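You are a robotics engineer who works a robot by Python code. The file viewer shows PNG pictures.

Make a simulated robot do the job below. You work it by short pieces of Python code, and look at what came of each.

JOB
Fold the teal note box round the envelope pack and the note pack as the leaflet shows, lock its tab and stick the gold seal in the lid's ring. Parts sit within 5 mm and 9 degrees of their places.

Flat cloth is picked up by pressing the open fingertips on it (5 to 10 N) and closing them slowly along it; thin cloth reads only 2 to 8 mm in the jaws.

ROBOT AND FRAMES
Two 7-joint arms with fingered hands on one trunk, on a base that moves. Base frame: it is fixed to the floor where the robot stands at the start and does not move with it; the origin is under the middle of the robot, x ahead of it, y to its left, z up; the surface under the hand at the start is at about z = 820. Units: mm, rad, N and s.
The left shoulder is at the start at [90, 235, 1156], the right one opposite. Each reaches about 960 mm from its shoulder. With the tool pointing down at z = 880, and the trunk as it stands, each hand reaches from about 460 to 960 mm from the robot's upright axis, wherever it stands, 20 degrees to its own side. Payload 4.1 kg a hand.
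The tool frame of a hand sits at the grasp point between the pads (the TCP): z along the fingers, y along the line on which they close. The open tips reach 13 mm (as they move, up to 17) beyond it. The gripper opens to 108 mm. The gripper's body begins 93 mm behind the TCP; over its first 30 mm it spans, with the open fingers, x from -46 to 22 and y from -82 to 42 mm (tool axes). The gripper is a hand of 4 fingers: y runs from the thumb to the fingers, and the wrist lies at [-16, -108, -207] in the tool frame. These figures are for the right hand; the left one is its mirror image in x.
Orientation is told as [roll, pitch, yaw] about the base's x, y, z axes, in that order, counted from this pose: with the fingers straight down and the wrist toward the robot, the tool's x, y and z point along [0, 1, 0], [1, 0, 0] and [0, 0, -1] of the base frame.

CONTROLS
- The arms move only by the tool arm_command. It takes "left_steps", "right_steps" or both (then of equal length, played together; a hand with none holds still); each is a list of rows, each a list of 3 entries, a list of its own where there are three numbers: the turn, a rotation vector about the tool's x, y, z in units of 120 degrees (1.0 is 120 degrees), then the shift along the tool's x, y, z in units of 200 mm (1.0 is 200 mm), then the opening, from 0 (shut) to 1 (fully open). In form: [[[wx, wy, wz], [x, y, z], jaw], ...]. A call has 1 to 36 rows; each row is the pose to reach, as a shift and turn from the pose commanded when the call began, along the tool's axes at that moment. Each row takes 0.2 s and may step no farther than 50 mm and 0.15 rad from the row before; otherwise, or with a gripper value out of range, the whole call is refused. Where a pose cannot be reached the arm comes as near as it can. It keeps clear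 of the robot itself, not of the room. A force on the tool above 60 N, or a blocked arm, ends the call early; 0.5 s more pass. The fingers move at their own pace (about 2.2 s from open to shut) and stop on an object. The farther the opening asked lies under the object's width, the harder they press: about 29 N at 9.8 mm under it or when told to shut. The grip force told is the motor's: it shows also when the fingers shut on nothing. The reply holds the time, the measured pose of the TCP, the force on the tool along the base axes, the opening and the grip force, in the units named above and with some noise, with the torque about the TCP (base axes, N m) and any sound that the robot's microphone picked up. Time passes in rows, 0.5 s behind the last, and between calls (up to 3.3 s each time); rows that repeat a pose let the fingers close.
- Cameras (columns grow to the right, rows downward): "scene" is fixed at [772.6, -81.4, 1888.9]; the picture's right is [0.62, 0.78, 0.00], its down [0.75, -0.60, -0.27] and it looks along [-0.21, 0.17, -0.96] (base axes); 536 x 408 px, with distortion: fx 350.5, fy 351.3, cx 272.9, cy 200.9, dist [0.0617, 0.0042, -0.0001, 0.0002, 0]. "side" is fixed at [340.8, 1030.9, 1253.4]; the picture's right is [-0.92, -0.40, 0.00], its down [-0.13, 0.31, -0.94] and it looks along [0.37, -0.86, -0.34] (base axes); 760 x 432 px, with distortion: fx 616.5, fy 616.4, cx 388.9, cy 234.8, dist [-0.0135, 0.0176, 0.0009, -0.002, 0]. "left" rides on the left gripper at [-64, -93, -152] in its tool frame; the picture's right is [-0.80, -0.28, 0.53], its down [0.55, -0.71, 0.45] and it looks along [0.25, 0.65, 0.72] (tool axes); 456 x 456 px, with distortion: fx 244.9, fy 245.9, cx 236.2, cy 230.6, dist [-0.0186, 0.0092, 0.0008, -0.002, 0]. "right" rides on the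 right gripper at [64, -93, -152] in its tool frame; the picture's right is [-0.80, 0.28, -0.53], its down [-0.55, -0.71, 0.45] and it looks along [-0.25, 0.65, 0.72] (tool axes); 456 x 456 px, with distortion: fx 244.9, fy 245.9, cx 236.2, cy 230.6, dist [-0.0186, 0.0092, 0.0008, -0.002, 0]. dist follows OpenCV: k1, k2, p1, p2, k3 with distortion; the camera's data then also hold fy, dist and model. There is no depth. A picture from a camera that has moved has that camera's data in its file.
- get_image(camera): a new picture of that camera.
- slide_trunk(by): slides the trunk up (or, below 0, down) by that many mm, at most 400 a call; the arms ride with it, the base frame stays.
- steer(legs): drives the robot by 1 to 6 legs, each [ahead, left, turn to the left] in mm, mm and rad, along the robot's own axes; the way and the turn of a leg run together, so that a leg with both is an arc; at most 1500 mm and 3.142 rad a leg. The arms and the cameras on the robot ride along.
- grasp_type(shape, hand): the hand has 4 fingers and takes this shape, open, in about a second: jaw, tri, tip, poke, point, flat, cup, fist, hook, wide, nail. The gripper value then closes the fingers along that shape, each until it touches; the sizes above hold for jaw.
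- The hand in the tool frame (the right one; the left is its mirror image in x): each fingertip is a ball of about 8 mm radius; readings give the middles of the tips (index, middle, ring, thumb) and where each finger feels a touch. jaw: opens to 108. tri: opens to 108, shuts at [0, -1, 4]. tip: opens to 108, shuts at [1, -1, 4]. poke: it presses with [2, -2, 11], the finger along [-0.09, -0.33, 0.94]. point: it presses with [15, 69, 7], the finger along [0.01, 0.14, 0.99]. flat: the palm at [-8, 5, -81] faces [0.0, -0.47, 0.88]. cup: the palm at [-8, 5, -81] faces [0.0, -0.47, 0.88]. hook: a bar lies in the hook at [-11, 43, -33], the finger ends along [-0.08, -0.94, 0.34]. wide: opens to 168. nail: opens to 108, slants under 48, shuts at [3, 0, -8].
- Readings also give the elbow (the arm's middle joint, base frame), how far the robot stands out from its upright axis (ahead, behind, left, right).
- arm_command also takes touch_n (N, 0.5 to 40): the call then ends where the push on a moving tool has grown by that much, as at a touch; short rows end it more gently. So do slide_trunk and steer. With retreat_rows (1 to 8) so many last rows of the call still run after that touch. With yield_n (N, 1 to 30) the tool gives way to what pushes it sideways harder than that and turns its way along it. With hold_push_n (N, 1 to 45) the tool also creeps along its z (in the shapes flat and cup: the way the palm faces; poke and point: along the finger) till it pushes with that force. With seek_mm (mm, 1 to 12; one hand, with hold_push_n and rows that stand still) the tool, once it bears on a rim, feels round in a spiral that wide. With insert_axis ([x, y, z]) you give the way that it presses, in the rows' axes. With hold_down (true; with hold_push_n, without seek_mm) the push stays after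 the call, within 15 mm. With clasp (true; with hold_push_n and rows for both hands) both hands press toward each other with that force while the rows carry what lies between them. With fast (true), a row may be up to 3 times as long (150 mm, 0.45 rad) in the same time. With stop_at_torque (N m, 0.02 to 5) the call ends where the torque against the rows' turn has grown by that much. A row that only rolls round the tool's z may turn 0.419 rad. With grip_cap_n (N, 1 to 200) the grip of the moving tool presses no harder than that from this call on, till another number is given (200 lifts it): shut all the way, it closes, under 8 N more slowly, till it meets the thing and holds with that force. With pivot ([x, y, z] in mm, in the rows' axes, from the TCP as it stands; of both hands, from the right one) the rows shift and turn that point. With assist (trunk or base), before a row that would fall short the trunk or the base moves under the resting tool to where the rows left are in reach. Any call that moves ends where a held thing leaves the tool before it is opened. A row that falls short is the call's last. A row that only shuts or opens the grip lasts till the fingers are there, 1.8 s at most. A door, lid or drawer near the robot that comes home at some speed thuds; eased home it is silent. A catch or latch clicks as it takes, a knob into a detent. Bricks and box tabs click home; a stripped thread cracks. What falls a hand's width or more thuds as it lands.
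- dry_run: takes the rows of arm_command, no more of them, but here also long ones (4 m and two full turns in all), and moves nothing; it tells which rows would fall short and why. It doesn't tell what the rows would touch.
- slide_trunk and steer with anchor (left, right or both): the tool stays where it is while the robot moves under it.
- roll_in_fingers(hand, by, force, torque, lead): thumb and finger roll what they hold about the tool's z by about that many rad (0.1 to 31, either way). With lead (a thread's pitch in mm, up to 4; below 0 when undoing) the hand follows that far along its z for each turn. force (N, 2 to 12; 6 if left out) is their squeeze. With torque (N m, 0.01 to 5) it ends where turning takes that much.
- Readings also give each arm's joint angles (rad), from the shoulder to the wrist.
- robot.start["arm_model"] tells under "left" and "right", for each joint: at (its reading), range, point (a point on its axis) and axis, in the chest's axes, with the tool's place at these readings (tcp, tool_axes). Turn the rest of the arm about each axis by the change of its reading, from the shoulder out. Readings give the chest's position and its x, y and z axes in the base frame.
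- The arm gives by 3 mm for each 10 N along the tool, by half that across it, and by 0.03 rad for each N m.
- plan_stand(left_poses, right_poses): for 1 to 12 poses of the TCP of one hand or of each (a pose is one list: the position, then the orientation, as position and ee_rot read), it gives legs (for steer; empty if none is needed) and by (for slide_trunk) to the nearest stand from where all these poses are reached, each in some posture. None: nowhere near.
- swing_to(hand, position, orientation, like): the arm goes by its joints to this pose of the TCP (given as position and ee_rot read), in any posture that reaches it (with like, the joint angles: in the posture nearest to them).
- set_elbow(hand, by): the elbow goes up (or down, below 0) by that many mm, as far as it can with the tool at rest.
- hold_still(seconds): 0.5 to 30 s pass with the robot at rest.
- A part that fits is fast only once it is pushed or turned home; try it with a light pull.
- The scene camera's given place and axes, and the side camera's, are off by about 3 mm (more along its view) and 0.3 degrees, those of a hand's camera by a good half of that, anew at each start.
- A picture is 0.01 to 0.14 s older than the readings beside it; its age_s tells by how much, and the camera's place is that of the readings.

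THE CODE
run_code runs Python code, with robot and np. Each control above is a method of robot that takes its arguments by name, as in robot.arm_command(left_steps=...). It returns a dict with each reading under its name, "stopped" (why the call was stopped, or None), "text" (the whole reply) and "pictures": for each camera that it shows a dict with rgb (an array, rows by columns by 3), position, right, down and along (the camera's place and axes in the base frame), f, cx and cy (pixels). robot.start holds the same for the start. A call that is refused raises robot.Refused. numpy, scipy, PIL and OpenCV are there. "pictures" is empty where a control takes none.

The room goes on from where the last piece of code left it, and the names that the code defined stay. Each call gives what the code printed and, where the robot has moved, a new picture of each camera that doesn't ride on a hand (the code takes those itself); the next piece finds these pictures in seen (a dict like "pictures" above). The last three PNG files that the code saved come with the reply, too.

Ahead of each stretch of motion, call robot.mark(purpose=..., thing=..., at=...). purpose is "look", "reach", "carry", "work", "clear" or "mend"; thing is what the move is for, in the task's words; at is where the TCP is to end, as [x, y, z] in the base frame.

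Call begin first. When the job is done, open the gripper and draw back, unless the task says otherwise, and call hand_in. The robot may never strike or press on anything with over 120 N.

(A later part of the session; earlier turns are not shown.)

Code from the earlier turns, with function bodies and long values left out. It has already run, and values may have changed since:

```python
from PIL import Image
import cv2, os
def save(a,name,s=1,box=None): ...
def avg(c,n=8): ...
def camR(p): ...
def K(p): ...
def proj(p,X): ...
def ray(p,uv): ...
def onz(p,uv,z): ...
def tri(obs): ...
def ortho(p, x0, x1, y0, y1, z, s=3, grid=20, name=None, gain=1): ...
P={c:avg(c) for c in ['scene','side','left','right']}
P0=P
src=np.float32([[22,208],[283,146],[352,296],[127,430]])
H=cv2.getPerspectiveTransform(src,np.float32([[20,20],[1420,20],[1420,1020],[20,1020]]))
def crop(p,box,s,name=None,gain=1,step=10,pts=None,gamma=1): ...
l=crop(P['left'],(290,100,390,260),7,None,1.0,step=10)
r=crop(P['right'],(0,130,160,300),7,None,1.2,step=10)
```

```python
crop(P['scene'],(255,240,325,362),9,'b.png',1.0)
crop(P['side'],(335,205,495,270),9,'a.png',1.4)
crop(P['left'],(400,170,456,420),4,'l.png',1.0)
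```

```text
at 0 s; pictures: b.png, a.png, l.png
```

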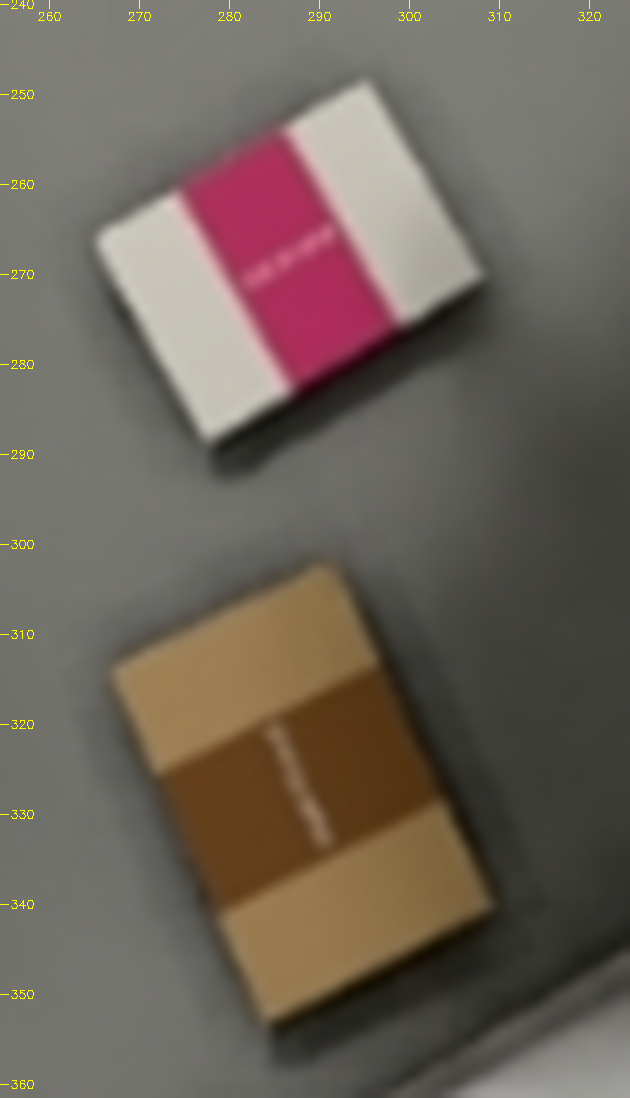

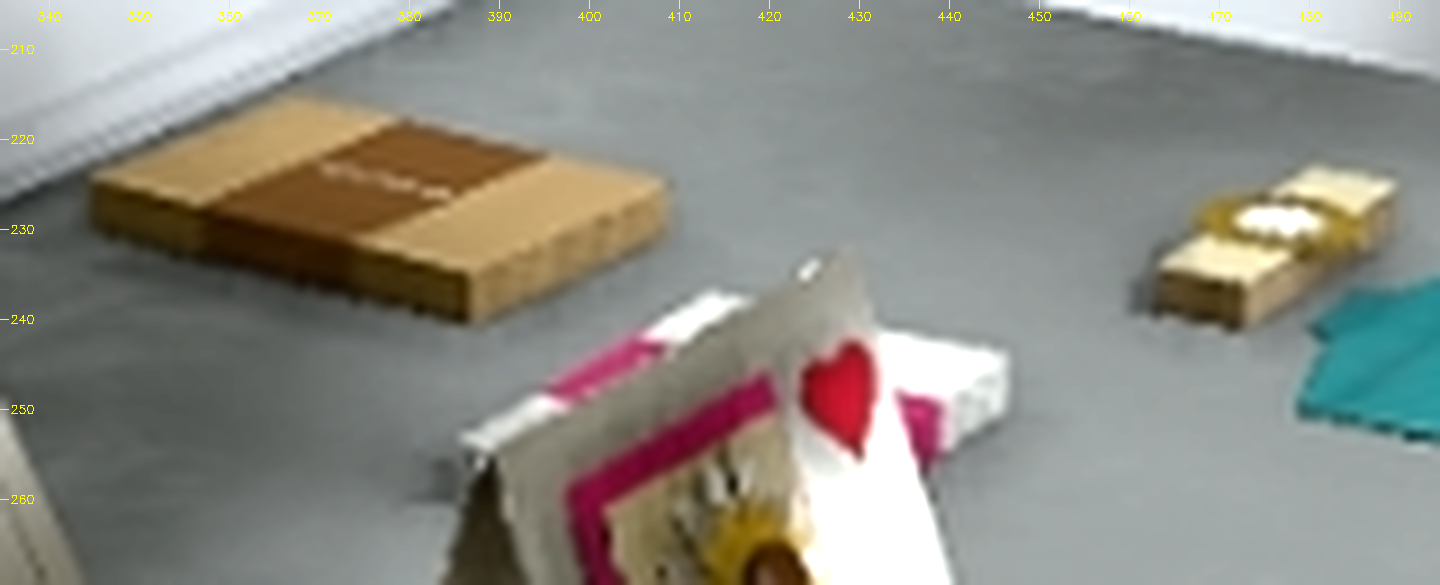

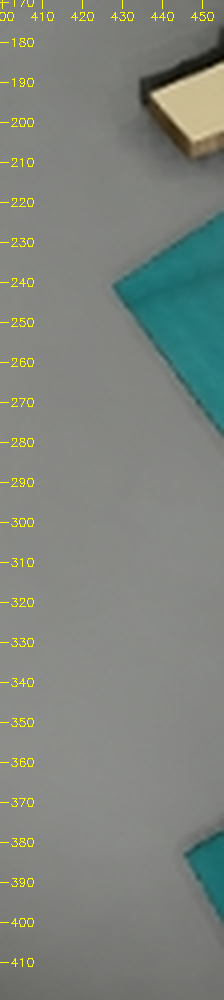

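```python
from scipy.optimize import least_squares
from scipy.spatial.transform import Rotation as Ro
def px(o,s,q): return np.array([o[0]+q[0]/s-.5,o[1]+q[1]/s-.5])
L=lambda *q:('left',px((290,100),7,q)); L2=lambda *q:('left',px((400,170),4,q))
Rr=lambda *q:('right',px((0,130),7,q))
S=lambda *q:('scene',px((255,240),9,q)); S2=lambda *q:('scene',px((150,170),9,q))
D=lambda *q:('side',px((335,205),9,q)); D2=lambda *q:('side',px((455,215),8,q))
obs={
'eFL':[L(188,217),Rr(808,85),S(495,906),D(90,180)],
'eFR':[L(461,68),Rr(1005,272),S(268,1024),D(298,96)],
'eNR':[L(641,318),Rr(683,447),S(108,672),D(669,179)],
'eNL':[L(322,476),Rr(453,228),S(330,560),D(473,273)],
'eNLb':[L(327,505),D(473,325)],
'nFL':[L(57,794),S(485,274),D(458,440)],
'nFR':[L(470,580),Rr(322,369),S(208,445),D(718,290)],
'nNR':[L(640,822),S(94,238),D(1008,352)],
'nNL':[L(175,1035),S(367,78)],
'seal':[Rr(394,938),S2(719,1006),D(1280,220)],
'batNL':[Rr(180,850),S2(818,915),D(1243,282),L2(190,144)],
'batFL':[Rr(287,776),S2(848,978),D(1160,265),L2(146,94)],
'batFR':[Rr(599,1024),S2(624,1103),D(1318,166)],
'batNR':[Rr(500,1103),S2(592,1040),D(1397,181)],
'tuckL':[S2(880,777),D2(196,284),L2(112,286)],
'tuckR':[S2(552,965),D2(393,138)],
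'flapLF':[S2(850,324),D2(676,501),L2(185,853)],
'flapLN':[S2(766,152),D2(995,574)],
'frontL':[S2(548,136),D2(1283,517)],
'frontR':[S2(227,297),D2(1415,343)],
'baseNL':[S2(586,217),D2(1125,485)],
'baseFL':[S2(700,437),D2(728,398)],
'baseNR':[S2(265,378),D2(1272,310)],
'flapRN':[S2(106,492),D2(1293,226)],
}
cams=['scene','side','left','right']; names=list(obs)
def adj(p,v):
    q=dict(p); R=Ro.from_rotvec(v[3:]).as_matrix()
    q['position']=p['position']+v[:3]
    Rc=camR(p)
    q['right'],q['down'],q['along']=R@Rc[0],R@Rc[1],R@Rc[2]; return q
X0=np.array([tri([(P0[c],uv) for c,uv in obs[n]])[0] for n in names])
flat=['tuckL','tuckR','flapLF','flapLN','frontL','frontR','baseNL','baseFL','baseNR','flapRN']
def res(v):
    cv=v[:24].reshape(4,6); X=v[25:].reshape(-1,3); r=[]
    Q={c:adj(P0[c],cv[i]) for i,c in enumerate(cams)}
    for n,x in zip(names,X):
        for c,uv in obs[n]: r+=list((proj(Q[c],x)-uv)/0.4)
        if n in flat: r.append((x[2]-v[24])/0.3)
    for i,c in enumerate(cams):
        k=1 if i<2 else .6
        r+=list(cv[i,:3]/(2.5*k))+list(cv[i,3:]/(0.004*k))
    return np.array(r)
sol=least_squares(res,np.r_[np.zeros(24),821,X0.ravel()])
cv_=sol.x[:24].reshape(4,6); print(np.round(cv_,4),sol.x[24],np.sqrt(np.mean(sol.fun**2)))
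PT=dict(zip(names,sol.x[25:].reshape(-1,3)))
for n,x0 in zip(names,X0): print(n,PT[n].round(1),x0.round(1))
CADJ=dict(zip(cams,cv_))
```

```text
[[ 1.2635e+00 -4.5680e-01  4.3240e-01 -1.1000e-03 -1.9000e-03  2.0000e-04]
 [ 5.6490e-01 -4.4910e-01 -1.1199e+00 -8.0000e-04 -1.1000e-03  9.0000e-04]
 [ 8.4610e-01  8.8100e-02 -9.4340e-01  8.0000e-04  9.0000e-04  9.0000e-04]
 [-1.5044e+00  2.3800e-01  1.1910e+00  6.0000e-04  6.0000e-04  2.0000e-04]] 822.6872243941102 0.532468355248156
eFL [919.3 -66.9 833.8] [917.5 -66.9 834.7]
eFR [ 901.4 -142.7  834.3] [ 899.4 -142.5  835.4]
eNR [ 791.5 -117.   835. ] [ 790.1 -117.3  835.8]
eNL [809.3 -42.2 833.9] [807.9 -42.3 834.6]
eNLb [810.3 -42.  821.5] [809.7 -42.9 821.3]
nFL [771.3  54.6 834.3] [769.1  55.2 835.4]
nFR [756.3 -50.2 834.6] [754.9 -50.5 835.4]
nNR [682.8 -38.9 834.6] [680.7 -38.1 835.8]
nNL [697.3  63.  833.2] [694.6  63.8 839. ]
seal [ 653.4 -147.7  834.4] [ 651.8 -147.2  834.9]
batNL [ 649.8 -106.3  832.7] [ 648.5 -105.9  833.8]
batFL [ 671.8 -110.1  833.2] [ 670.3 -109.9  834.1]
batFR [ 657.3 -189.7  834.1] [ 655.8 -189.2  834.5]
batNR [ 635.  -184.7  834.5] [ 634.  -184.7  834.9]
tuckL [625.2 -61.8 822.7] [622.8 -61.1 823.7]
tuckR [ 605.5 -184.   822.7] [ 602.9 -181.9  823.5]
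flapLF [492.2  25.5 822.7] [490.7  25.9 823.4]
flapLN [423.8  38.7 822.8] [421.4  41.2 824.5]
frontL [370.5 -17.7 822.7] [368.3 -15.8 823.7]
frontR [ 349.8 -139.   822.6] [ 347.2 -137.7  822.7]
baseNL [403.8 -24.  822.6] [401.2 -22.7 822.9]
baseFL [492.8 -39.8 822.6] [490.2 -38.4 823. ]
baseNR [ 382.5 -145.7  822.7] [ 379.9 -143.7  823.8]
flapRN [ 382.3 -210.3  822.7] [ 379.6 -208.6  823.1]
at 0 s; pictures: none, as the robot has not moved
```

```python
from scipy.interpolate import PchipInterpolator, CubicHermiteSpline
np.set_printoptions(suppress=True,precision=2,linewidth=160)
R0=np.array([[0,1,0],[1,0,0],[0,0,-1.]])
d2r=np.pi/180
def Rrpy(r,p,y): return Ro.from_euler('xyz',[r,p,y]).as_matrix()@R0
def Rd(r,p,y): return Rrpy(r*d2r,p*d2r,y*d2r)
def rpy(R): return Ro.from_matrix(R@R0.T).as_euler('xyz')
ST=dict(robot.start); JAW={'left':1.,'right':1.}; LOG=[]
def upd(r):
    global ST
    if 'left_position' in r: ST=r
    LOG.append({k:v for k,v in r.items() if k!='pictures'}); return r
def pose(h,r=None):
    r=r or ST; return np.array(r[h+'_position'],float),Rrpy(*r[h+'_ee_rot'])
def tips(h,r=None):
    r=r or ST; p,R=pose(h,r); return p+np.array(r[h+'_fingertips'])@R.T
def show(r=None,hs=('left','right')):
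    r=r or ST
    print('t',r.get('time_s'),'stopped:',r.get('stopped'))
    for h in hs:
        print(h,np.array(r[h+'_position']),np.array(r[h+'_ee_rot'])/d2r,'F',r[h+'_ft_force'],'T',r[h+'_torque'],'open',r[h+'_opening'],'grip',r[h+'_grip_force'],r[h+'_shape'])
        print('   tips',r[h+'_fingertips'],'q',r[h+'_joint angles'],'elb',r[h+'_elbow'])
    known=('time_s','left_position','left_ee','left_ft','left_torque','left_open','left_grip','left_shape','left_fingertips','left_joint','left_elbow','right_position','right_ee','right_ft','right_torque','right_open','right_grip','right_shape','right_fingertips','right_joint','right_elbow','trunk travel','stands out','chest','robot x')
    for l in r['text'].split('\n'):
        if not l.startswith(known): print('  >',l)
def path(h,wps,start=None):
    """wps: list of (rows, pos, R, jaw); smooth monotone spline through them"""
    p0,Rs=start or pose(h)
    t=[0];V=[np.r_[p0,0,0,0,JAW[h]]]
    for n,p,R,j in wps:
        v=V[-1].copy()
        if p is not None: v[:3]=p
        if R is not None: v[3:6]=Ro.from_matrix(Rs.T@R).as_rotvec()
        if j is not None: v[6]=j
        t.append(t[-1]+n);V.append(v)
    t=np.array(t,float);V=np.array(V)
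    dv=PchipInterpolator(t,V).derivative()(t); dv[0]*=0.3; dv[-1]=0
    W=CubicHermiteSpline(t,V,dv)(np.arange(1,int(t[-1])+1))
    return [[(w[3:6]/(120*d2r)).tolist(),(Rs.T@(w[:3]-p0)/200).tolist(),float(np.clip(w[6],0,1))] for w in W]
def steps(rows):
    a=np.array([[0]*6]+[r[0]+r[1] for r in rows]); R=Ro.from_rotvec(a[:,:3]*120*d2r)
    return np.linalg.norm(np.diff(a[:,3:],axis=0),axis=1).max()*200,(R[:-1].inv()*R[1:]).magnitude().max()
def mk(left=None,right=None):
    a={}
    if left: a['left_steps']=path('left',left)
    if right: a['right_steps']=path('right',right)
    n=max(len(v) for v in a.values())
    for v in a.values(): v+= [v[-1]]*(n-len(v))
    return a
def dry(left=None,right=None):
    a=mk(left,right); print({k:(len(v),np.round(steps(v),3)) for k,v in a.items()}); print(robot.dry_run(**a)['text'])
def go(left=None,right=None,quiet=False,**kw):
    a=mk(left,right); r=upd(robot.arm_command(**a,**kw))
    for k,v in a.items(): JAW[k[:-6]]=v[-1][2]
    if not quiet: show(r,[k[:-6] for k in a])
    return r
eC=np.mean([PT[k] for k in ['eFL','eFR','eNR','eNL']],0); nC=np.mean([PT[k] for k in ['nFL','nFR','nNR','nNL']],0)
def ang(v): return np.arctan2(v[1],v[0])/d2r
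eA=ang(PT['eFL']+PT['eFR']-PT['eNL']-PT['eNR']); nA=ang(PT['nFL']+PT['nNL']-PT['nFR']-PT['nNR'])-90
print(eC,eA,nC,nA)
Re=Rd(0,0,eA+90); Rn=Rd(0,0,nA)
pe=eC+Re@[5,0,0]; pn=nC+Rn@[-5,0,0]
dry(left=[(14,[*pn[:2],930],Rn,.88),(6,[*pn[:2],838],None,None)],right=[(16,[*pe[:2],900],Re,.88),(4,[*pe[:2],838],None,None)])
```

```text
[855.36 -92.19 834.27] -12.904805410674804 [726.92   7.13 834.16] -8.12638686141338
{'left_steps': (20, array([20.69,  0.01])), 'right_steps': (20, array([30.21,  0.12]))}
right hand would fall short: row 6, 7, 8, 9, 10, 11, 12, 13, 14, 15, 16, 17, 18, 19, 20 (row 6: joint 7 at its end (1 is at the shoulder); short by 16.0 mm and 0.07 rad; no clear posture reaches the last pose from here; it does with the base 100.0 mm ahead and 0.0 to the left; it does with the tool turned by [-0.122, -0.506, 0.0] rad about the base axes; with assist the robot looks for a place from which the rows are in reach)
left fingertips at the last pose, as now bent (base frame): [[784.0, -14.0, 836.0], [788.0, 5.0, 836.0], [790.0, 23.0, 840.0], [666.0, 19.0, 838.0]]
right fingertips at the last pose, as now bent (base frame): [[854.0, -29.0, 834.0], [872.0, -32.0, 834.0], [890.0, -36.0, 838.0], [842.0, -151.0, 836.0]]
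at 0 s; pictures: scene, side
```

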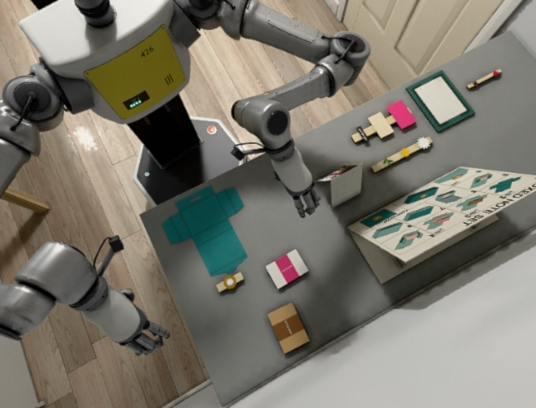

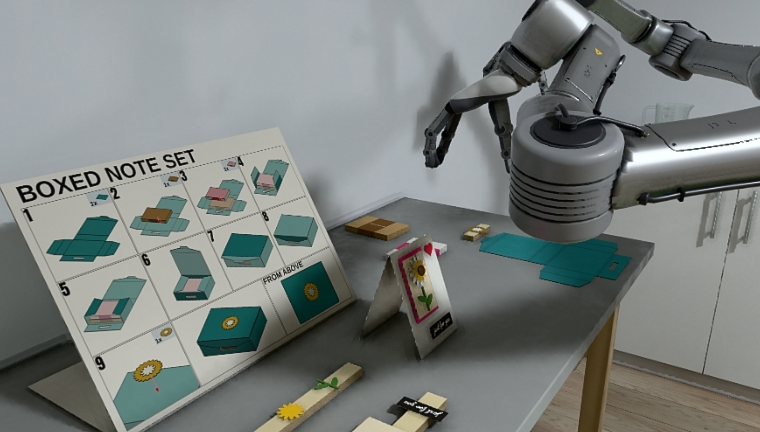

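```python
AM=robot.start['arm_model']
def chest(r=None):
    r=r or ST; A=np.array(r['chest axes'],float).T; u,s,vt=np.linalg.svd(A); return np.array(r['chest position'],float),u@vt
def fk(h,q,ch=None,links=False):
    m=AM[h]; cp,cR=ch or chest(); R=np.eye(3); t=np.zeros(3); pts=[]
    for i in range(7):
        a=np.array(m['axis'][i]); a=a/np.linalg.norm(a); p=np.array(m['point'][i])
        pts.append(cp+cR@(R@p+t))
        Ri=Ro.from_rotvec(a*(q[i]-m['at'][i])).as_matrix()
        t=t+R@(p-Ri@p); R=R@Ri
    u,s,vt=np.linalg.svd(np.array(m['tool_axes']).T)
    P_=cp+cR@(R@np.array(m['tcp'])+t); R_=cR@R@(u@vt)
    return (P_,R_,np.array(pts)) if links else (P_,R_)
for h in AM: print(fk(h,ST[h+'_joint angles'])[0],pose(h)[0],rpy(fk(h,ST[h+'_joint angles'])[1]))
def ik(h,p,R,q0,ch=None,w=0.3):
    lo,hi=np.array(AM[h]['range']).T; lo=lo+.04;hi=hi-.04; q0=np.clip(q0,lo+1e-3,hi-1e-3)
    def f(q):
        P_,R_=fk(h,q,ch); return np.r_[P_-p,200*Ro.from_matrix(R_@R.T).as_rotvec(),w*(q-q0)]
    s=least_squares(f,q0,bounds=(lo,hi),max_nfev=60); return s.x,np.linalg.norm(s.fun[:6])
def stand(x,y,a,dz=0):
    R=Ro.from_euler('z',a*d2r).as_matrix(); cp,cR=chest(robot.start)
    return np.array([x,y,dz])+R@(cp-[1,0,0]),R@cR
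qL=np.array(ST['left_joint angles']); qR=np.array(ST['right_joint angles'])
qRa=qR.copy(); qRa[4]+=np.pi; qRa[5]*=-1; qRa[6]+=np.pi
print(fk('right',qRa)[0])
for name,h,R,q0 in [('R yaw77','right',Re,qR),('Ralt yaw77','right',Re,qRa),('L yaw-103','left',Rd(0,0,eA-90),qL)]:
  for st in [(0,0,0,0),(0,0,0,-150),(50,0,0,-150),(60,0,0,-200)]:
    q,e=ik(h,np.array([*pe[:2],836]),R,q0,stand(*st)); print(name,st,q,round(e,1),fk(h,q,stand(*st),True)[2][3])
for h in AM: print(fk(h,ST[h+'_joint angles'],links=True)[2])
save(avg('scene'),'s.png',2.5)
```

```text
[ 590.47  115.23 1037.31] [ 595.3  114.1 1034.3] [-0. -0. -0.]
[ 620.72 -306.26 1097.34] [ 625.  -307.7 1095.9] [ 0. -0.  0.]
[ 683.96 -409.65 1145.12]
R yaw77 (0, 0, 0, 0) [ 1.54  0.18 -2.53  0.12 -2.82 -1.11 -1.4 ] 29.1 [ 468.4  -183.79 1109.65]
R yaw77 (0, 0, 0, -150) [ 1.94  0.71 -2.25  1.29 -1.57  0.03 -2.96] 145.8 [ 434.19 -320.31 1166.31]
R yaw77 (50, 0, 0, -150) [ 1.98  0.77 -2.24  1.43 -1.57  0.06 -2.96] 130.9 [ 471.43 -337.38 1183.44]
R yaw77 (60, 0, 0, -200) [ 2.    0.85 -2.12  1.48 -1.57  0.2  -2.96] 135.4 [ 466.24 -361.25 1145.91]
Ralt yaw77 (0, 0, 0, 0) [ 1.37  0.26 -0.76  0.36  1.58 -1.18 -1.16] 21.7 [ 469.77 -215.9  1099.53]
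Ralt yaw77 (0, 0, 0, -150) [ 1.56  0.32 -0.71  0.36  1.58 -1.37 -1.05] 15.6 [ 474.74 -216.   1028.98]
Ralt yaw77 (50, 0, 0, -150) [ 1.37  0.47 -0.67  0.9   1.54 -1.44 -0.75] 0.0 [ 518.52 -294.86  974.39]
Ralt yaw77 (60, 0, 0, -200) [ 1.42  0.52 -0.68  0.96  1.58 -1.48 -0.68] 0.0 [ 528.3  -305.43  949.04]
L yaw-103 (0, 0, 0, 0) [ 1.44  0.05 -0.8   0.37  1.58 -1.13 -1.36] 72.6 [ 455.92  128.56 1102.07]
L yaw-103 (0, 0, 0, -150) [ 1.62  0.1  -0.7   0.36  1.58 -1.31 -1.26] 66.2 [ 461.08  128.94 1027.49]
L yaw-103 (50, 0, 0, -150) [ 1.63  0.09 -0.67  0.36  1.58 -1.42 -1.23] 34.9 [ 509.39  123.29 1029.63]
L yaw-103 (60, 0, 0, -200) [ 1.69  0.1  -0.64  0.36  1.58 -1.49 -1.19] 30.8 [ 517.36  122.62 1005.94]
[[  70.6   165.5  1143.26]
 [  90.75  234.99 1156.41]
 [ 181.62  303.37 1139.73]
 [ 412.78  439.05 1108.73]
 [ 439.78  337.13 1140.59]
 [ 481.65  131.68 1244.03]
 [ 514.94  131.66 1200.17]]
[[  70.6  -165.9  1143.29]
 [  90.14 -235.81 1155.14]
 [ 148.53 -334.67 1156.4 ]
 [ 308.7  -551.17 1174.25]
 [ 397.66 -510.99 1225.52]
 [ 512.09 -322.84 1304.07]
 [ 545.26 -322.83 1260.2 ]]
at 0 s; pictures: s.png
```

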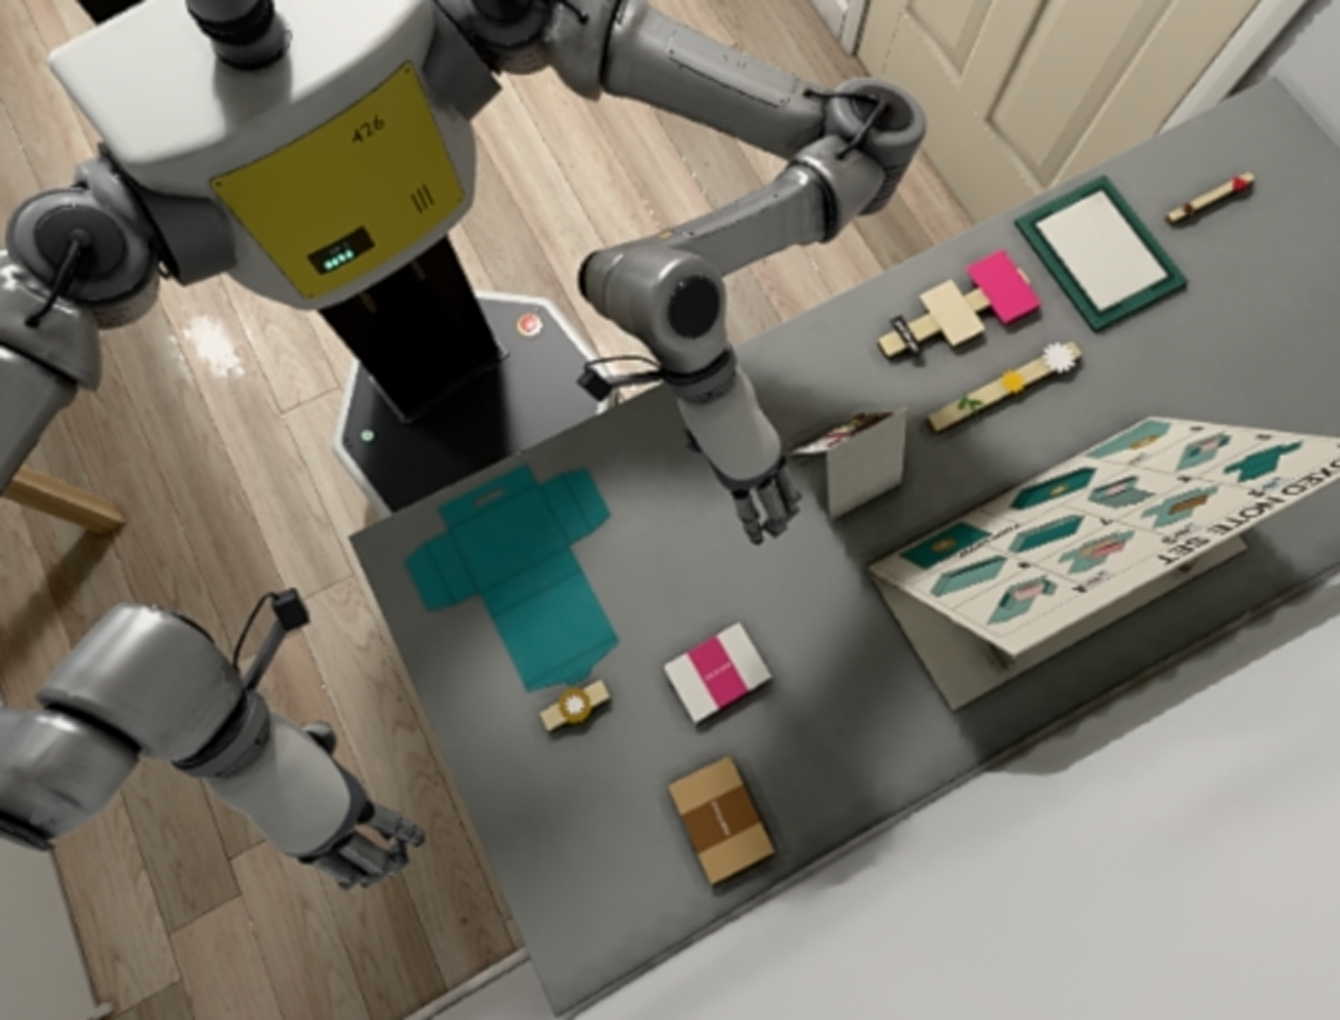

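```python
a=crop(P['left'],(205,280,305,400),7,None,1.6,gamma=.8,pts=tips('left'))
b=crop(P['left'],(160,150,260,270),7,None,1.6,gamma=.8,pts=tips('left'))
Image.fromarray(np.hstack([a,b])).save('l.png')
crop(P['side'],(410,30,550,190),7,'s.png',1.5,gamma=.8,pts=tips('right'))
crop(P['scene'],(90,290,190,370),9,'b.png',1.3,gamma=.8,pts=tips('right'))
```

```text
at 0 s; pictures: l.png, s.png, b.png
```

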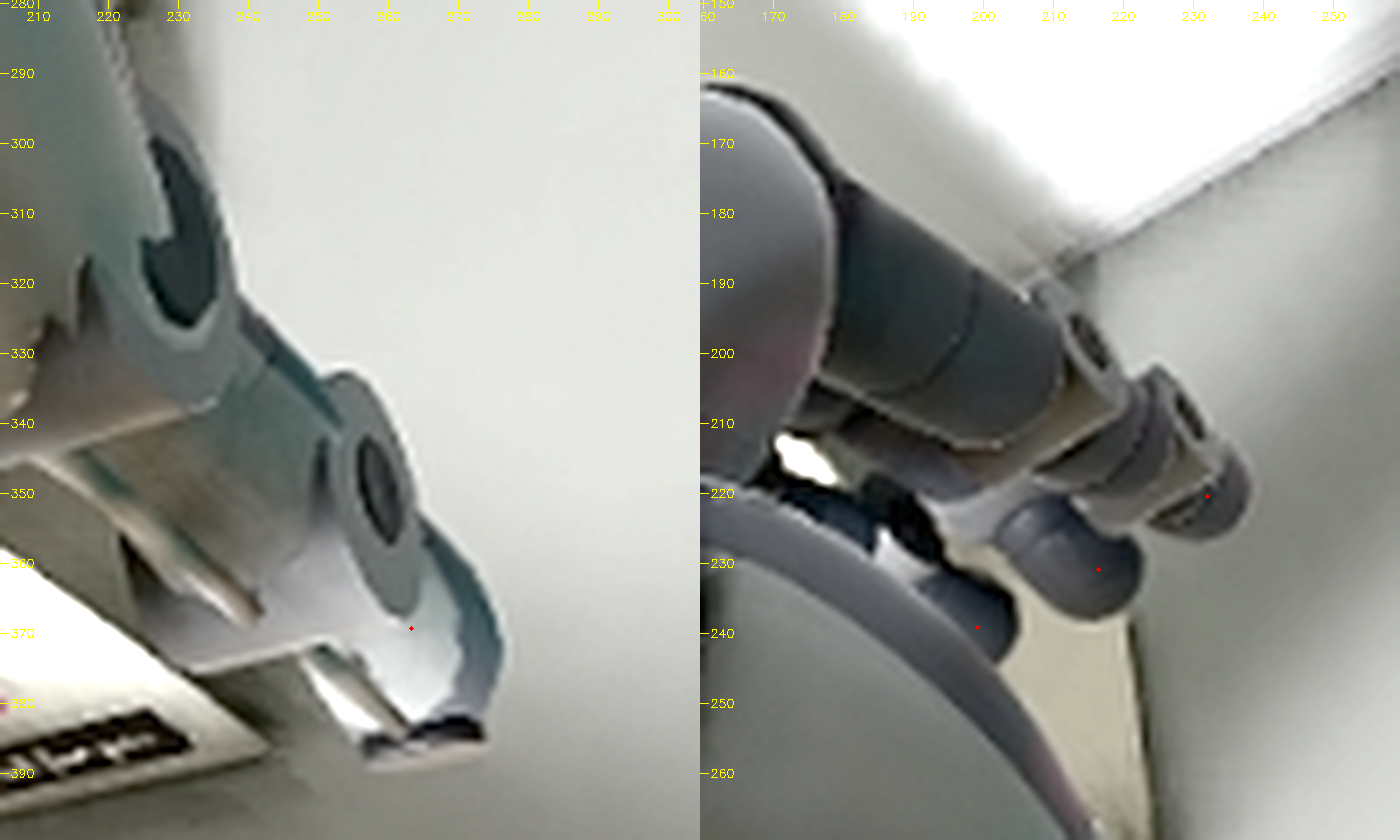

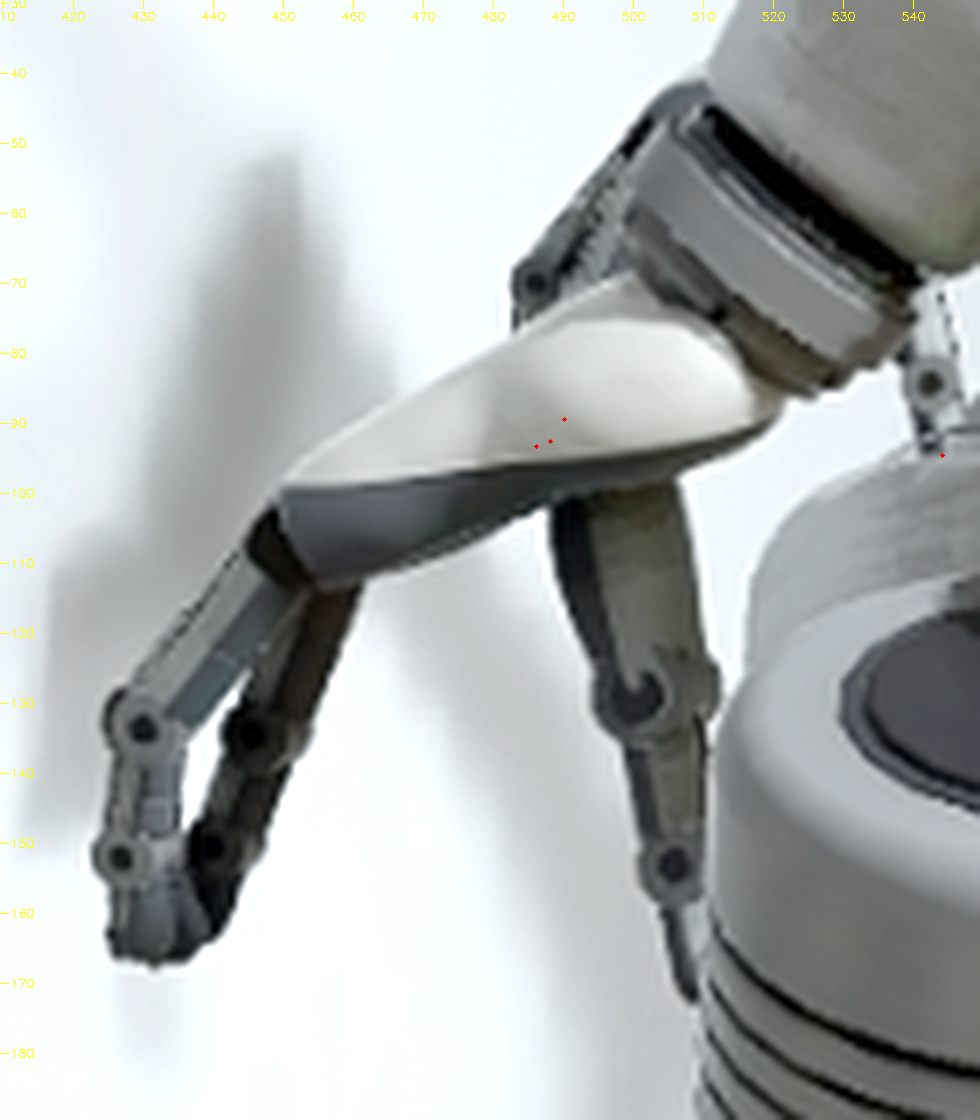

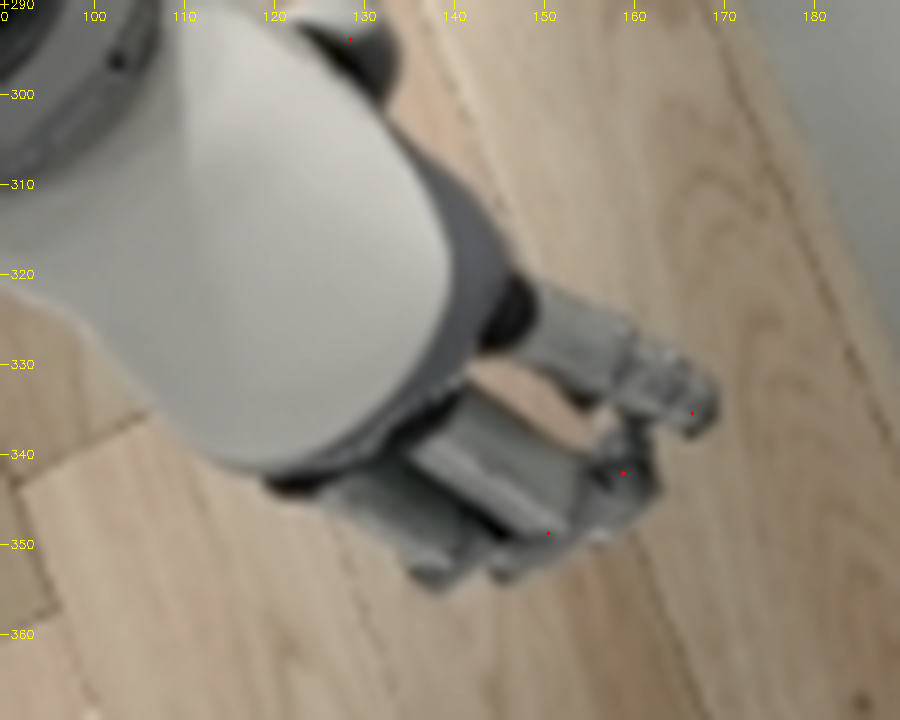

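```python
BA=-9.7; BC=np.array([437.7,-92.5,821.3])
def Rb(): return Ro.from_euler('z',BA*d2r).as_matrix()
def B(u,v,z): return BC+Rb()@np.array([u,v,z],float)
def toB(p): return (np.asarray(p)-BC)@Rb()
def RB(yaw,tilt=0,roll=0): return Rd(roll,-tilt,BA+yaw)   # tilt>0: wrist goes down
print(RB(0,30)[:,2])
rng=np.random.default_rng(0)
def allik(h,p,R,ch,n=14):
    lo,hi=np.array(AM[h]['range']).T; out={}
    for i in range(n):
        s=[1,-1][i%2]
        q0=np.array([1.0,0.8,-0.7,1.6,1.3*s,-1.4*s,rng.uniform(-2.5,2.5)])+rng.normal(0,.25,7)
        q,e=ik(h,p,R,q0,ch,w=1.5)
        if e<1:
            k=(q[4]>0,q[5]>0); m=np.min(np.minimum(q-lo,hi-q))
            if k not in out or m>out[k][0]: out[k]=(m,q)
    return out
KP={'place':(B(0,0,15),RB(0)),'wall':(B(0,-100,15),RB(90,0)),'wallT':(B(0,-100,25),RB(90,35)),'wallT2':(B(0,-40,60),RB(90,35)),
    'hold':(B(0,0,35),RB(30,20)),'front':(B(-60,0,20),RB(0,35))}
for D_,dz in [(600,0),(600,-150),(530,-100)]:
    s=B(-D_,0,0); ch=stand(s[0],s[1],BA,dz); print('stand',D_,dz)
    for k,(p,R) in KP.items():
        o=allik('right',p,R,ch,8); print(' ',k,[(round(m,2),q.round(2).tolist()) for m,q in o.values()])
```

```text
[ 0.49 -0.08 -0.87]
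stand 600 0
  place [(np.float64(0.49), [1.32, 0.63, -1.57, 2.03, 0.64, -1.44, 1.83]), (np.float64(0.18), [0.58, -0.0, -0.63, 1.86, -0.1, -1.82, 0.76]), (np.float64(0.57), [1.43, 0.62, -1.43, 1.75, -2.29, 1.33, -1.59])]
  wall [(np.float64(0.68), [0.88, 0.77, -0.8, 1.83, 1.52, -1.24, -0.55]), (np.float64(0.9), [1.14, 0.89, -1.28, 1.44, -1.15, 0.95, 2.1])]
  wallT [(np.float64(0.66), [0.53, 0.52, -0.21, 1.69, 1.76, -1.34, -0.96]), (np.float64(0.04), [1.47, 0.95, -1.88, 1.43, -2.82, -0.83, -2.08]), (np.float64(1.07), [0.77, 0.87, -1.0, 1.37, -0.61, 0.94, 1.49])]
  wallT2 [(np.float64(0.75), [0.64, 0.6, -0.42, 1.76, 1.8, -1.12, -0.85]), (np.float64(0.04), [1.54, 0.9, -1.84, 1.51, -2.82, -0.71, -2.0]), (np.float64(1.07), [0.77, 0.74, -0.84, 1.4, -0.86, 0.94, 1.74])]
  hold [(np.float64(0.22), [0.31, -0.19, -0.36, 2.06, -0.0, -1.41, -0.06]), (np.float64(0.2), [0.85, 0.69, -0.85, 1.99, -2.66, 1.1, -2.35]), (np.float64(0.42), [0.42, 0.17, -0.61, 2.09, 0.1, -1.34, 0.36])]
  front [(np.float64(0.48), [0.27, 0.16, -0.99, 2.04, -0.78, -1.39, 1.03]), (np.float64(0.04), [1.64, 0.35, -1.9, 2.13, -2.82, 1.86, -0.82])]
stand 600 -150
  place [(np.float64(0.39), [1.52, 0.72, -1.36, 2.12, 0.96, -1.56, 1.75]), (np.float64(0.52), [1.6, 0.71, -1.25, 1.77, -2.06, 1.48, -1.73])]
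  wall [(np.float64(0.5), [1.02, 0.76, -0.56, 1.88, 1.65, -1.51, -0.39]), (np.float64(0.04), [2.27, 0.69, -2.48, 1.6, -2.82, -0.72, -1.64]), (np.float64(0.75), [1.32, 0.97, -1.16, 1.49, -1.09, 1.15, 2.25])]
  wallT [(np.float64(0.68), [0.76, 0.82, -0.36, 1.83, 2.02, -1.14, -0.75]), (np.float64(0.04), [1.77, 1.09, -1.93, 1.59, -2.82, -0.83, -1.85]), (np.float64(0.94), [1.07, 1.08, -1.17, 1.57, -0.39, 0.86, 1.61])]
  wallT2 [(np.float64(0.65), [0.86, 0.73, -0.4, 1.87, 1.9, -1.1, -0.59]), (np.float64(0.15), [1.89, 1.0, -1.97, 1.6, -2.71, -0.76, -1.84]), (np.float64(0.77), [0.84, 0.61, -0.4, 1.47, -1.21, 1.24, 2.19])]
  hold [(np.float64(0.04), [0.67, -0.36, -0.15, 2.14, -0.07, -1.82, -0.13]), (np.float64(0.47), [1.07, 0.72, -0.68, 2.03, -2.39, 1.33, -2.38]), (np.float64(0.29), [0.74, 0.2, -0.51, 2.22, 0.29, -1.7, 0.49])]
  front [(np.float64(0.17), [0.62, 0.1, -0.93, 2.25, -0.57, -1.84, 0.84]), (np.float64(0.14), [1.77, 0.57, -1.55, 2.28, -2.61, 1.87, -1.08]), (np.float64(0.04), [1.58, 0.61, -1.8, 2.43, 0.23, -1.97, 2.19])]
stand 530 -100
  place [(np.float64(0.04), [1.11, 0.52, -1.1, 2.28, 0.66, -1.97, 1.64]), (np.float64(0.36), [1.45, 0.66, -1.19, 2.0, -2.19, 1.64, -1.56])]
  wall [(np.float64(0.37), [0.86, 0.82, -0.59, 2.14, 1.57, -1.43, -0.29]), (np.float64(0.04), [2.25, 0.75, -2.45, 1.88, -2.82, -0.48, -1.71]), (np.float64(0.64), [1.24, 1.06, -1.23, 1.76, -1.17, 0.98, 2.36])]
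  wallT [(np.float64(0.45), [0.54, 0.81, -0.3, 2.06, 1.91, -1.11, -0.7]), (np.float64(0.1), [1.71, 1.16, -1.96, 1.81, -2.76, -0.69, -2.03]), (np.float64(0.81), [0.62, 0.9, -0.61, 1.7, -0.95, 1.0, 1.94])]
  wallT2 [(np.float64(0.4), [0.56, 0.32, -0.04, 2.11, 1.56, -1.54, -0.47]), (np.float64(0.78), [0.71, 0.78, -0.58, 1.73, -1.11, 0.99, 2.16])]
  hold [(np.float64(0.15), [0.46, -0.08, -0.51, 2.36, 0.0, -1.78, 0.21]), (np.float64(0.25), [1.33, 0.88, -1.15, 2.26, -2.5, 1.23, -1.87]), (np.float64(0.16), [0.45, -0.13, -0.49, 2.35, -0.02, -1.79, 0.15])]
  front [(np.float64(0.13), [2.05, 0.23, -1.9, 2.34, -2.39, 1.88, -0.48]), (np.float64(0.17), [0.04, -0.23, -0.93, 2.28, -0.95, -1.42, 0.46])]
at 0 s; pictures: none, as the robot has not moved
```

```python
Q={c:adj(P0[c],CADJ[c]) for c in ['scene','side']}
for z in [200,260,320]:
    print(z,[onz(Q['scene'],np.array(uv)/2.5-.5,z)[:2].round() for uv in [(358,370),(333,447),(380,512),(485,293),(548,300),(615,400)]])
crop(P['side'],(540,230,700,432),5,'a.png',1.3)
crop(P['scene'],(295,150,385,240),9,'b.png',1.2)
crop(P['side'],(350,220,470,370),6,'s.png',1.3)
for uv in [(654,243),(410,197),(330,226)]: print(onz(Q['side'],uv,821.3))
for uv in [(141,214),(222,405),(510,30)]: print(onz(Q['scene'],uv,821.3))
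```

```text
200 [array([-244., -135.]), array([-133., -266.]), array([  40., -268.]), array([-228.,  172.]), array([-132.,  268.]), array([138., 242.])]
260 [array([-208., -133.]), array([-100., -260.]), array([  66., -261.]), array([-193.,  163.]), array([-100.,  256.]), array([160., 230.])]
320 [array([-172., -132.]), array([ -68., -253.]), array([  92., -254.]), array([-157.,  154.]), array([-68., 243.]), array([183., 219.])]
[ 312.19 -242.2   821.3 ]
[ 884.16 -355.17  821.3 ]
[960.32 -77.32 821.3 ]
[ 315.98 -241.5   821.3 ]
[ 895.85 -351.68  821.3 ]
[ 566.75 1142.39  821.3 ]
at 0 s; pictures: a.png, b.png, s.png
```

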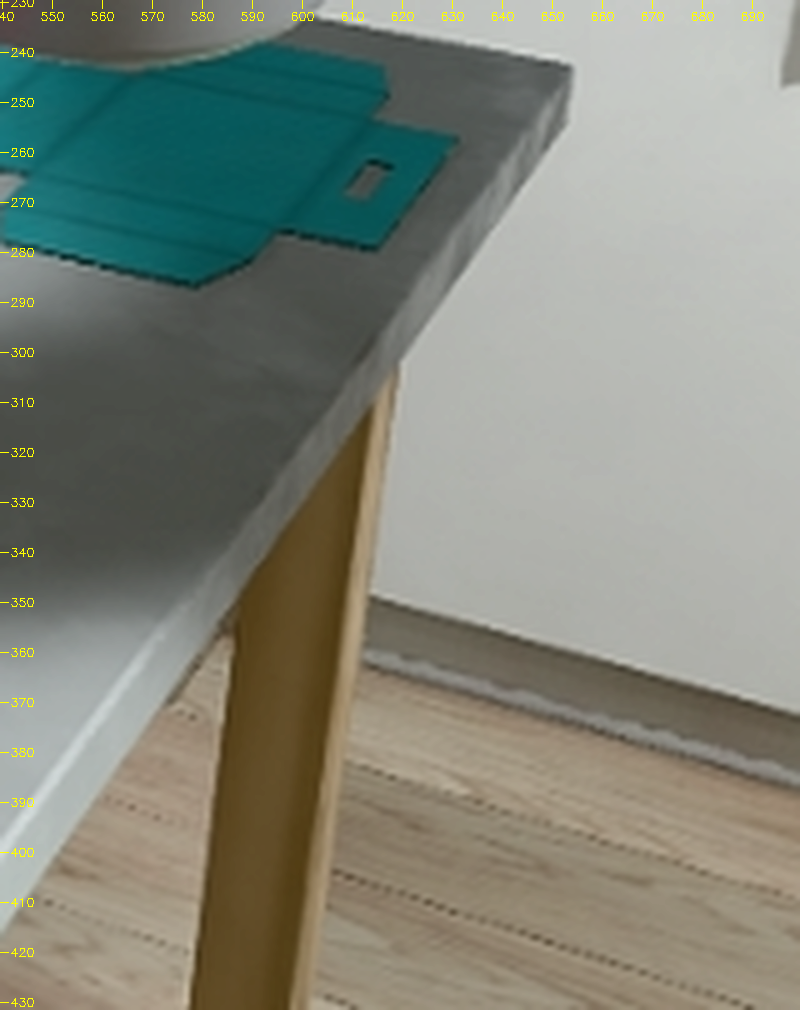

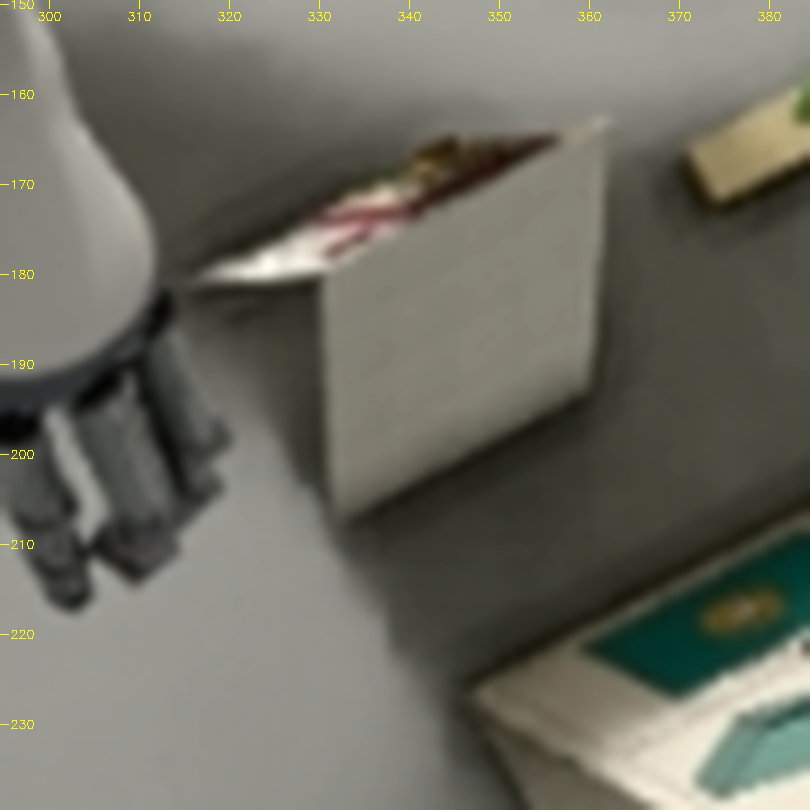

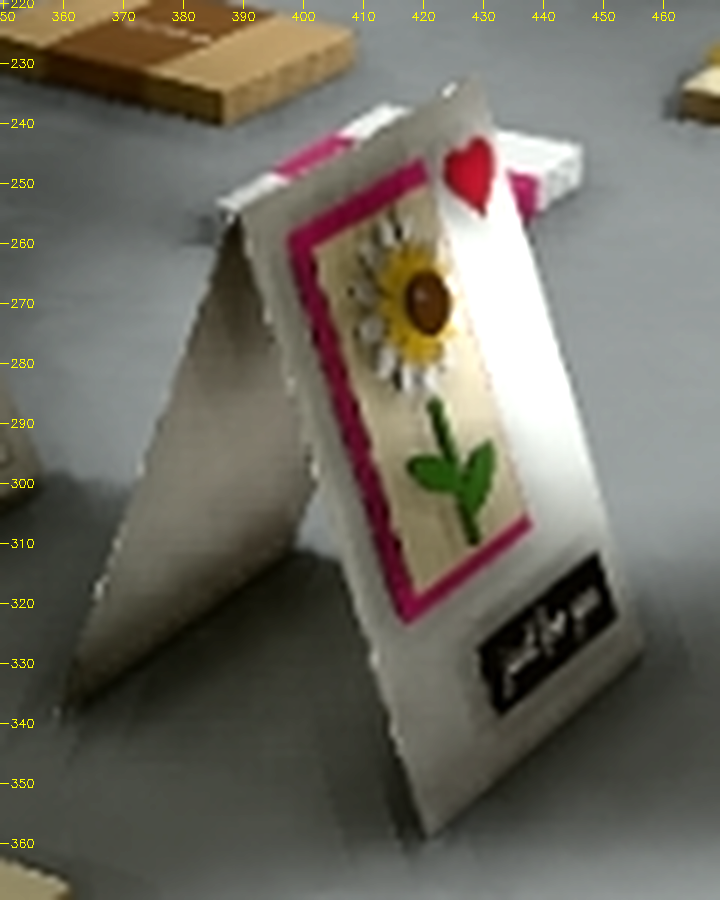

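```python
print('card top',tri([(Q['scene'],(330.5,180)),(Q['side'],(428,232))]),tri([(Q['scene'],(362,163)),(Q['side'],(389,254))]))
print('card foot',onz(Q['scene'],(315,180.5),821),onz(Q['scene'],(332,208),821),'leaflet',onz(Q['scene'],(347,226),821),tri([(Q['scene'],(405,262)),(Q['side'],(279,127))]))
qA=np.array([1.2,0.5,-0.7,1.0,1.55,-1.3,-0.8])
pe=eC+Re@[8,0,0]
for st in [(30,0,0,0),(50,0,0,0),(0,0,10,0),(0,0,14,0),(30,0,6,0),(40,0,0,-100)]:
    ch=stand(*st); q,e=ik('right',np.array([*pe[:2],836]),Re,qA,ch); q2,e2=ik('left',np.array([*pn[:2],836]),Rn,qL,ch); print(st,q,round(e,1),q2,round(e2,1))
ch=stand(0,0,0,0)
for tgt,Rt in [([780,-130,960],Re),([700,-220,1000],Rd(0,0,60)),([750,-160,980],Re)]:
  q,e=ik('right',np.array(tgt),Rt,qA,ch); print(q,e)
  for s in np.linspace(0,1,9):
    p_,R_=fk('right',qR+(q-qR)*s,ch); print('  ',p_.round(),R_[:,2],(p_+R_@[0,78,12]).round())
```

```text
card top (array([620.57, 245.65, 959.4 ]), [array([-0., -0.]), array([-0.,  0.])]) (array([637.3 , 347.97, 959.96]), [array([-0.1, -0. ]), array([-0.2, -0. ])])
card foot [568.13 254.36 821.  ] [670.88 237.21 821.  ] leaflet [742.93 235.69 821.  ] (array([ 890.97,  203.19, 1084.92]), [array([-0.6, -0.2]), array([-0.8, -0.2])])
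(30, 0, 0, 0) [ 1.37  0.26 -0.73  0.37  1.58 -1.26 -1.15] 0.3 [ 1.09  0.51 -1.19  1.69  0.59 -1.35  1.25] 0.0
(50, 0, 0, 0) [ 1.21  0.4  -0.75  0.82  1.52 -1.26 -0.9 ] 0.0 [ 1.08  0.53 -1.19  1.77  0.57 -1.39  1.29] 0.0
(0, 0, 10, 0) [ 1.19  0.54 -0.69  0.68  1.55 -1.27 -1.  ] 0.0 [ 1.23  0.25 -1.24  1.37  0.66 -1.21  1.12] 0.0
(0, 0, 14, 0) [ 1.09  0.68 -0.66  0.88  1.55 -1.26 -0.9 ] 0.0 [ 1.29  0.17 -1.29  1.29  0.7  -1.15  1.1 ] 0.0
(30, 0, 6, 0) [ 1.15  0.53 -0.71  0.87  1.52 -1.26 -0.88] 0.0 [ 1.16  0.38 -1.22  1.58  0.61 -1.31  1.21] 0.0
(40, 0, 0, -100) [ 1.34  0.44 -0.72  0.82  1.55 -1.37 -0.83] 0.0 [ 1.21  0.56 -1.08  1.81  0.73 -1.51  1.24] 0.0
[ 1.26  0.59 -0.69  1.09  1.58 -1.41 -0.71] 0.00012084163505471597
   [ 620. -306. 1097.] [ 0.  0. -1.] [ 698. -306. 1086.]
   [ 616. -162. 1169.] [-0.09  0.64 -0.77] [ 692. -147. 1157.]
   [ 622.  -98. 1305.] [-0.19  0.97 -0.12] [ 696.  -73. 1290.]
   [ 681. -131. 1430.] [-0.06  0.81  0.58] [ 748.  -96. 1409.]
   [ 789. -220. 1463.] [0.34 0.3  0.89] [ 847. -172. 1439.]
   [ 899. -291. 1374.] [ 0.78 -0.19  0.6 ] [ 945. -231. 1352.]
   [ 947. -291. 1206.] [ 0.93 -0.36 -0.1 ] [ 985. -223. 1191.]
   [ 901. -221. 1045.] [ 0.62 -0.22 -0.75] [ 931. -149. 1033.]
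   [ 780. -130.  960.] [-0.  0. -1.] [797. -54. 948.]
[ 1.03  0.9  -0.54  1.66  1.49 -1.41 -0.22] 0.0021076822332724817
   [ 620. -306. 1097.] [ 0.  0. -1.] [ 698. -306. 1086.]
   [ 597. -166. 1162.] [-0.09  0.63 -0.77] [ 674. -152. 1149.]
   [ 578. -101. 1291.] [-0.21  0.97 -0.13] [ 651.  -76. 1272.]
   [ 608. -129. 1417.] [-0.09  0.82  0.57] [ 671.  -88. 1391.]
   [ 694. -214. 1466.] [0.32 0.32 0.89] [ 742. -156. 1441.]
   [ 793. -291. 1402.] [ 0.78 -0.14  0.61] [ 830. -222. 1391.]
   [ 845. -312. 1256.] [ 0.95 -0.3  -0.09] [ 880. -242. 1259.]
   [ 810. -276. 1099.] [ 0.64 -0.17 -0.75] [ 851. -208. 1103.]
   [ 700. -220. 1000.] [-0.  0. -1.] [ 739. -152.  988.]
[ 1.2   0.7  -0.66  1.28  1.61 -1.45 -0.63] 0.0003202096886150847
   [ 620. -306. 1097.] [ 0.  0. -1.] [ 698. -306. 1086.]
   [ 609. -163. 1168.] [-0.09  0.64 -0.77] [ 685. -147. 1157.]
   [ 606.  -99. 1305.] [-0.2   0.97 -0.13] [ 679.  -73. 1290.]
   [ 656. -133. 1433.] [-0.08  0.81  0.58] [ 723.  -96. 1411.]
   [ 760. -223. 1470.] [0.33 0.3  0.9 ] [ 815. -173. 1446.]
   [ 868. -296. 1386.] [ 0.78 -0.18  0.6 ] [ 912. -234. 1367.]
   [ 916. -300. 1223.] [ 0.94 -0.34 -0.1 ] [ 953. -231. 1211.]
   [ 871. -239. 1064.] [ 0.63 -0.19 -0.76] [ 900. -167. 1055.]
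   [ 750. -160.  980.] [-0.  0. -1.] [767. -84. 968.]
at 0 s; pictures: none, as the robot has not moved
```

```python
tp=np.array([660,-240,1020.]); tR=Rd(0,0,62)
q,e=ik('right',tp,tR,qA); print(q,e)
robot.mark(purpose='reach',thing='envelope pack',at=[float(pe[0]),float(pe[1]),836.])
try:
    r=upd(robot.swing_to(hand='right',position=tp.tolist(),orientation=rpy(tR).tolist(),like=q.tolist())); show()
except robot.Refused as ex: print('refused',ex)
```

```text
[ 0.99  1.02 -0.52  1.8   1.6  -1.4  -0.21] 0.0008073895173592907
t 5.5 stopped: None
left [ 595.2  114.6 1034.4] [ 0.11  0.11 -0.11] F [0.2, 0.0, -0.5] T [-0.01, -0.02, -0.03] open 107.7 grip 0.0 jaw
   tips [[-9.1, 61.1, 3.8], [9.5, 62.1, 4.1], [27.4, 62.1, -0.2], [7.2, -61.2, 2.5]] q [1.189, 0.85, -0.853, 2.271, 0.948, -1.831, 1.424] elb [410.7, 439.4, 1110.6]
right [ 659.8 -240.7 1019.2] [ 0.    0.11 62.11] F [0.0, 0.1, -0.5] T [-0.02, 0.01, 0.03] open 107.8 grip 0.2 jaw
   tips [[9.3, 60.6, 3.7], [-10.2, 61.3, 4.3], [-28.6, 61.8, -0.6], [-7.6, -60.6, 2.3]] q [0.988, 1.019, -0.51, 1.812, 1.592, -1.414, -0.195] elb [352.2, -510.5, 1092.1]
at 6 s; pictures: scene, side
```

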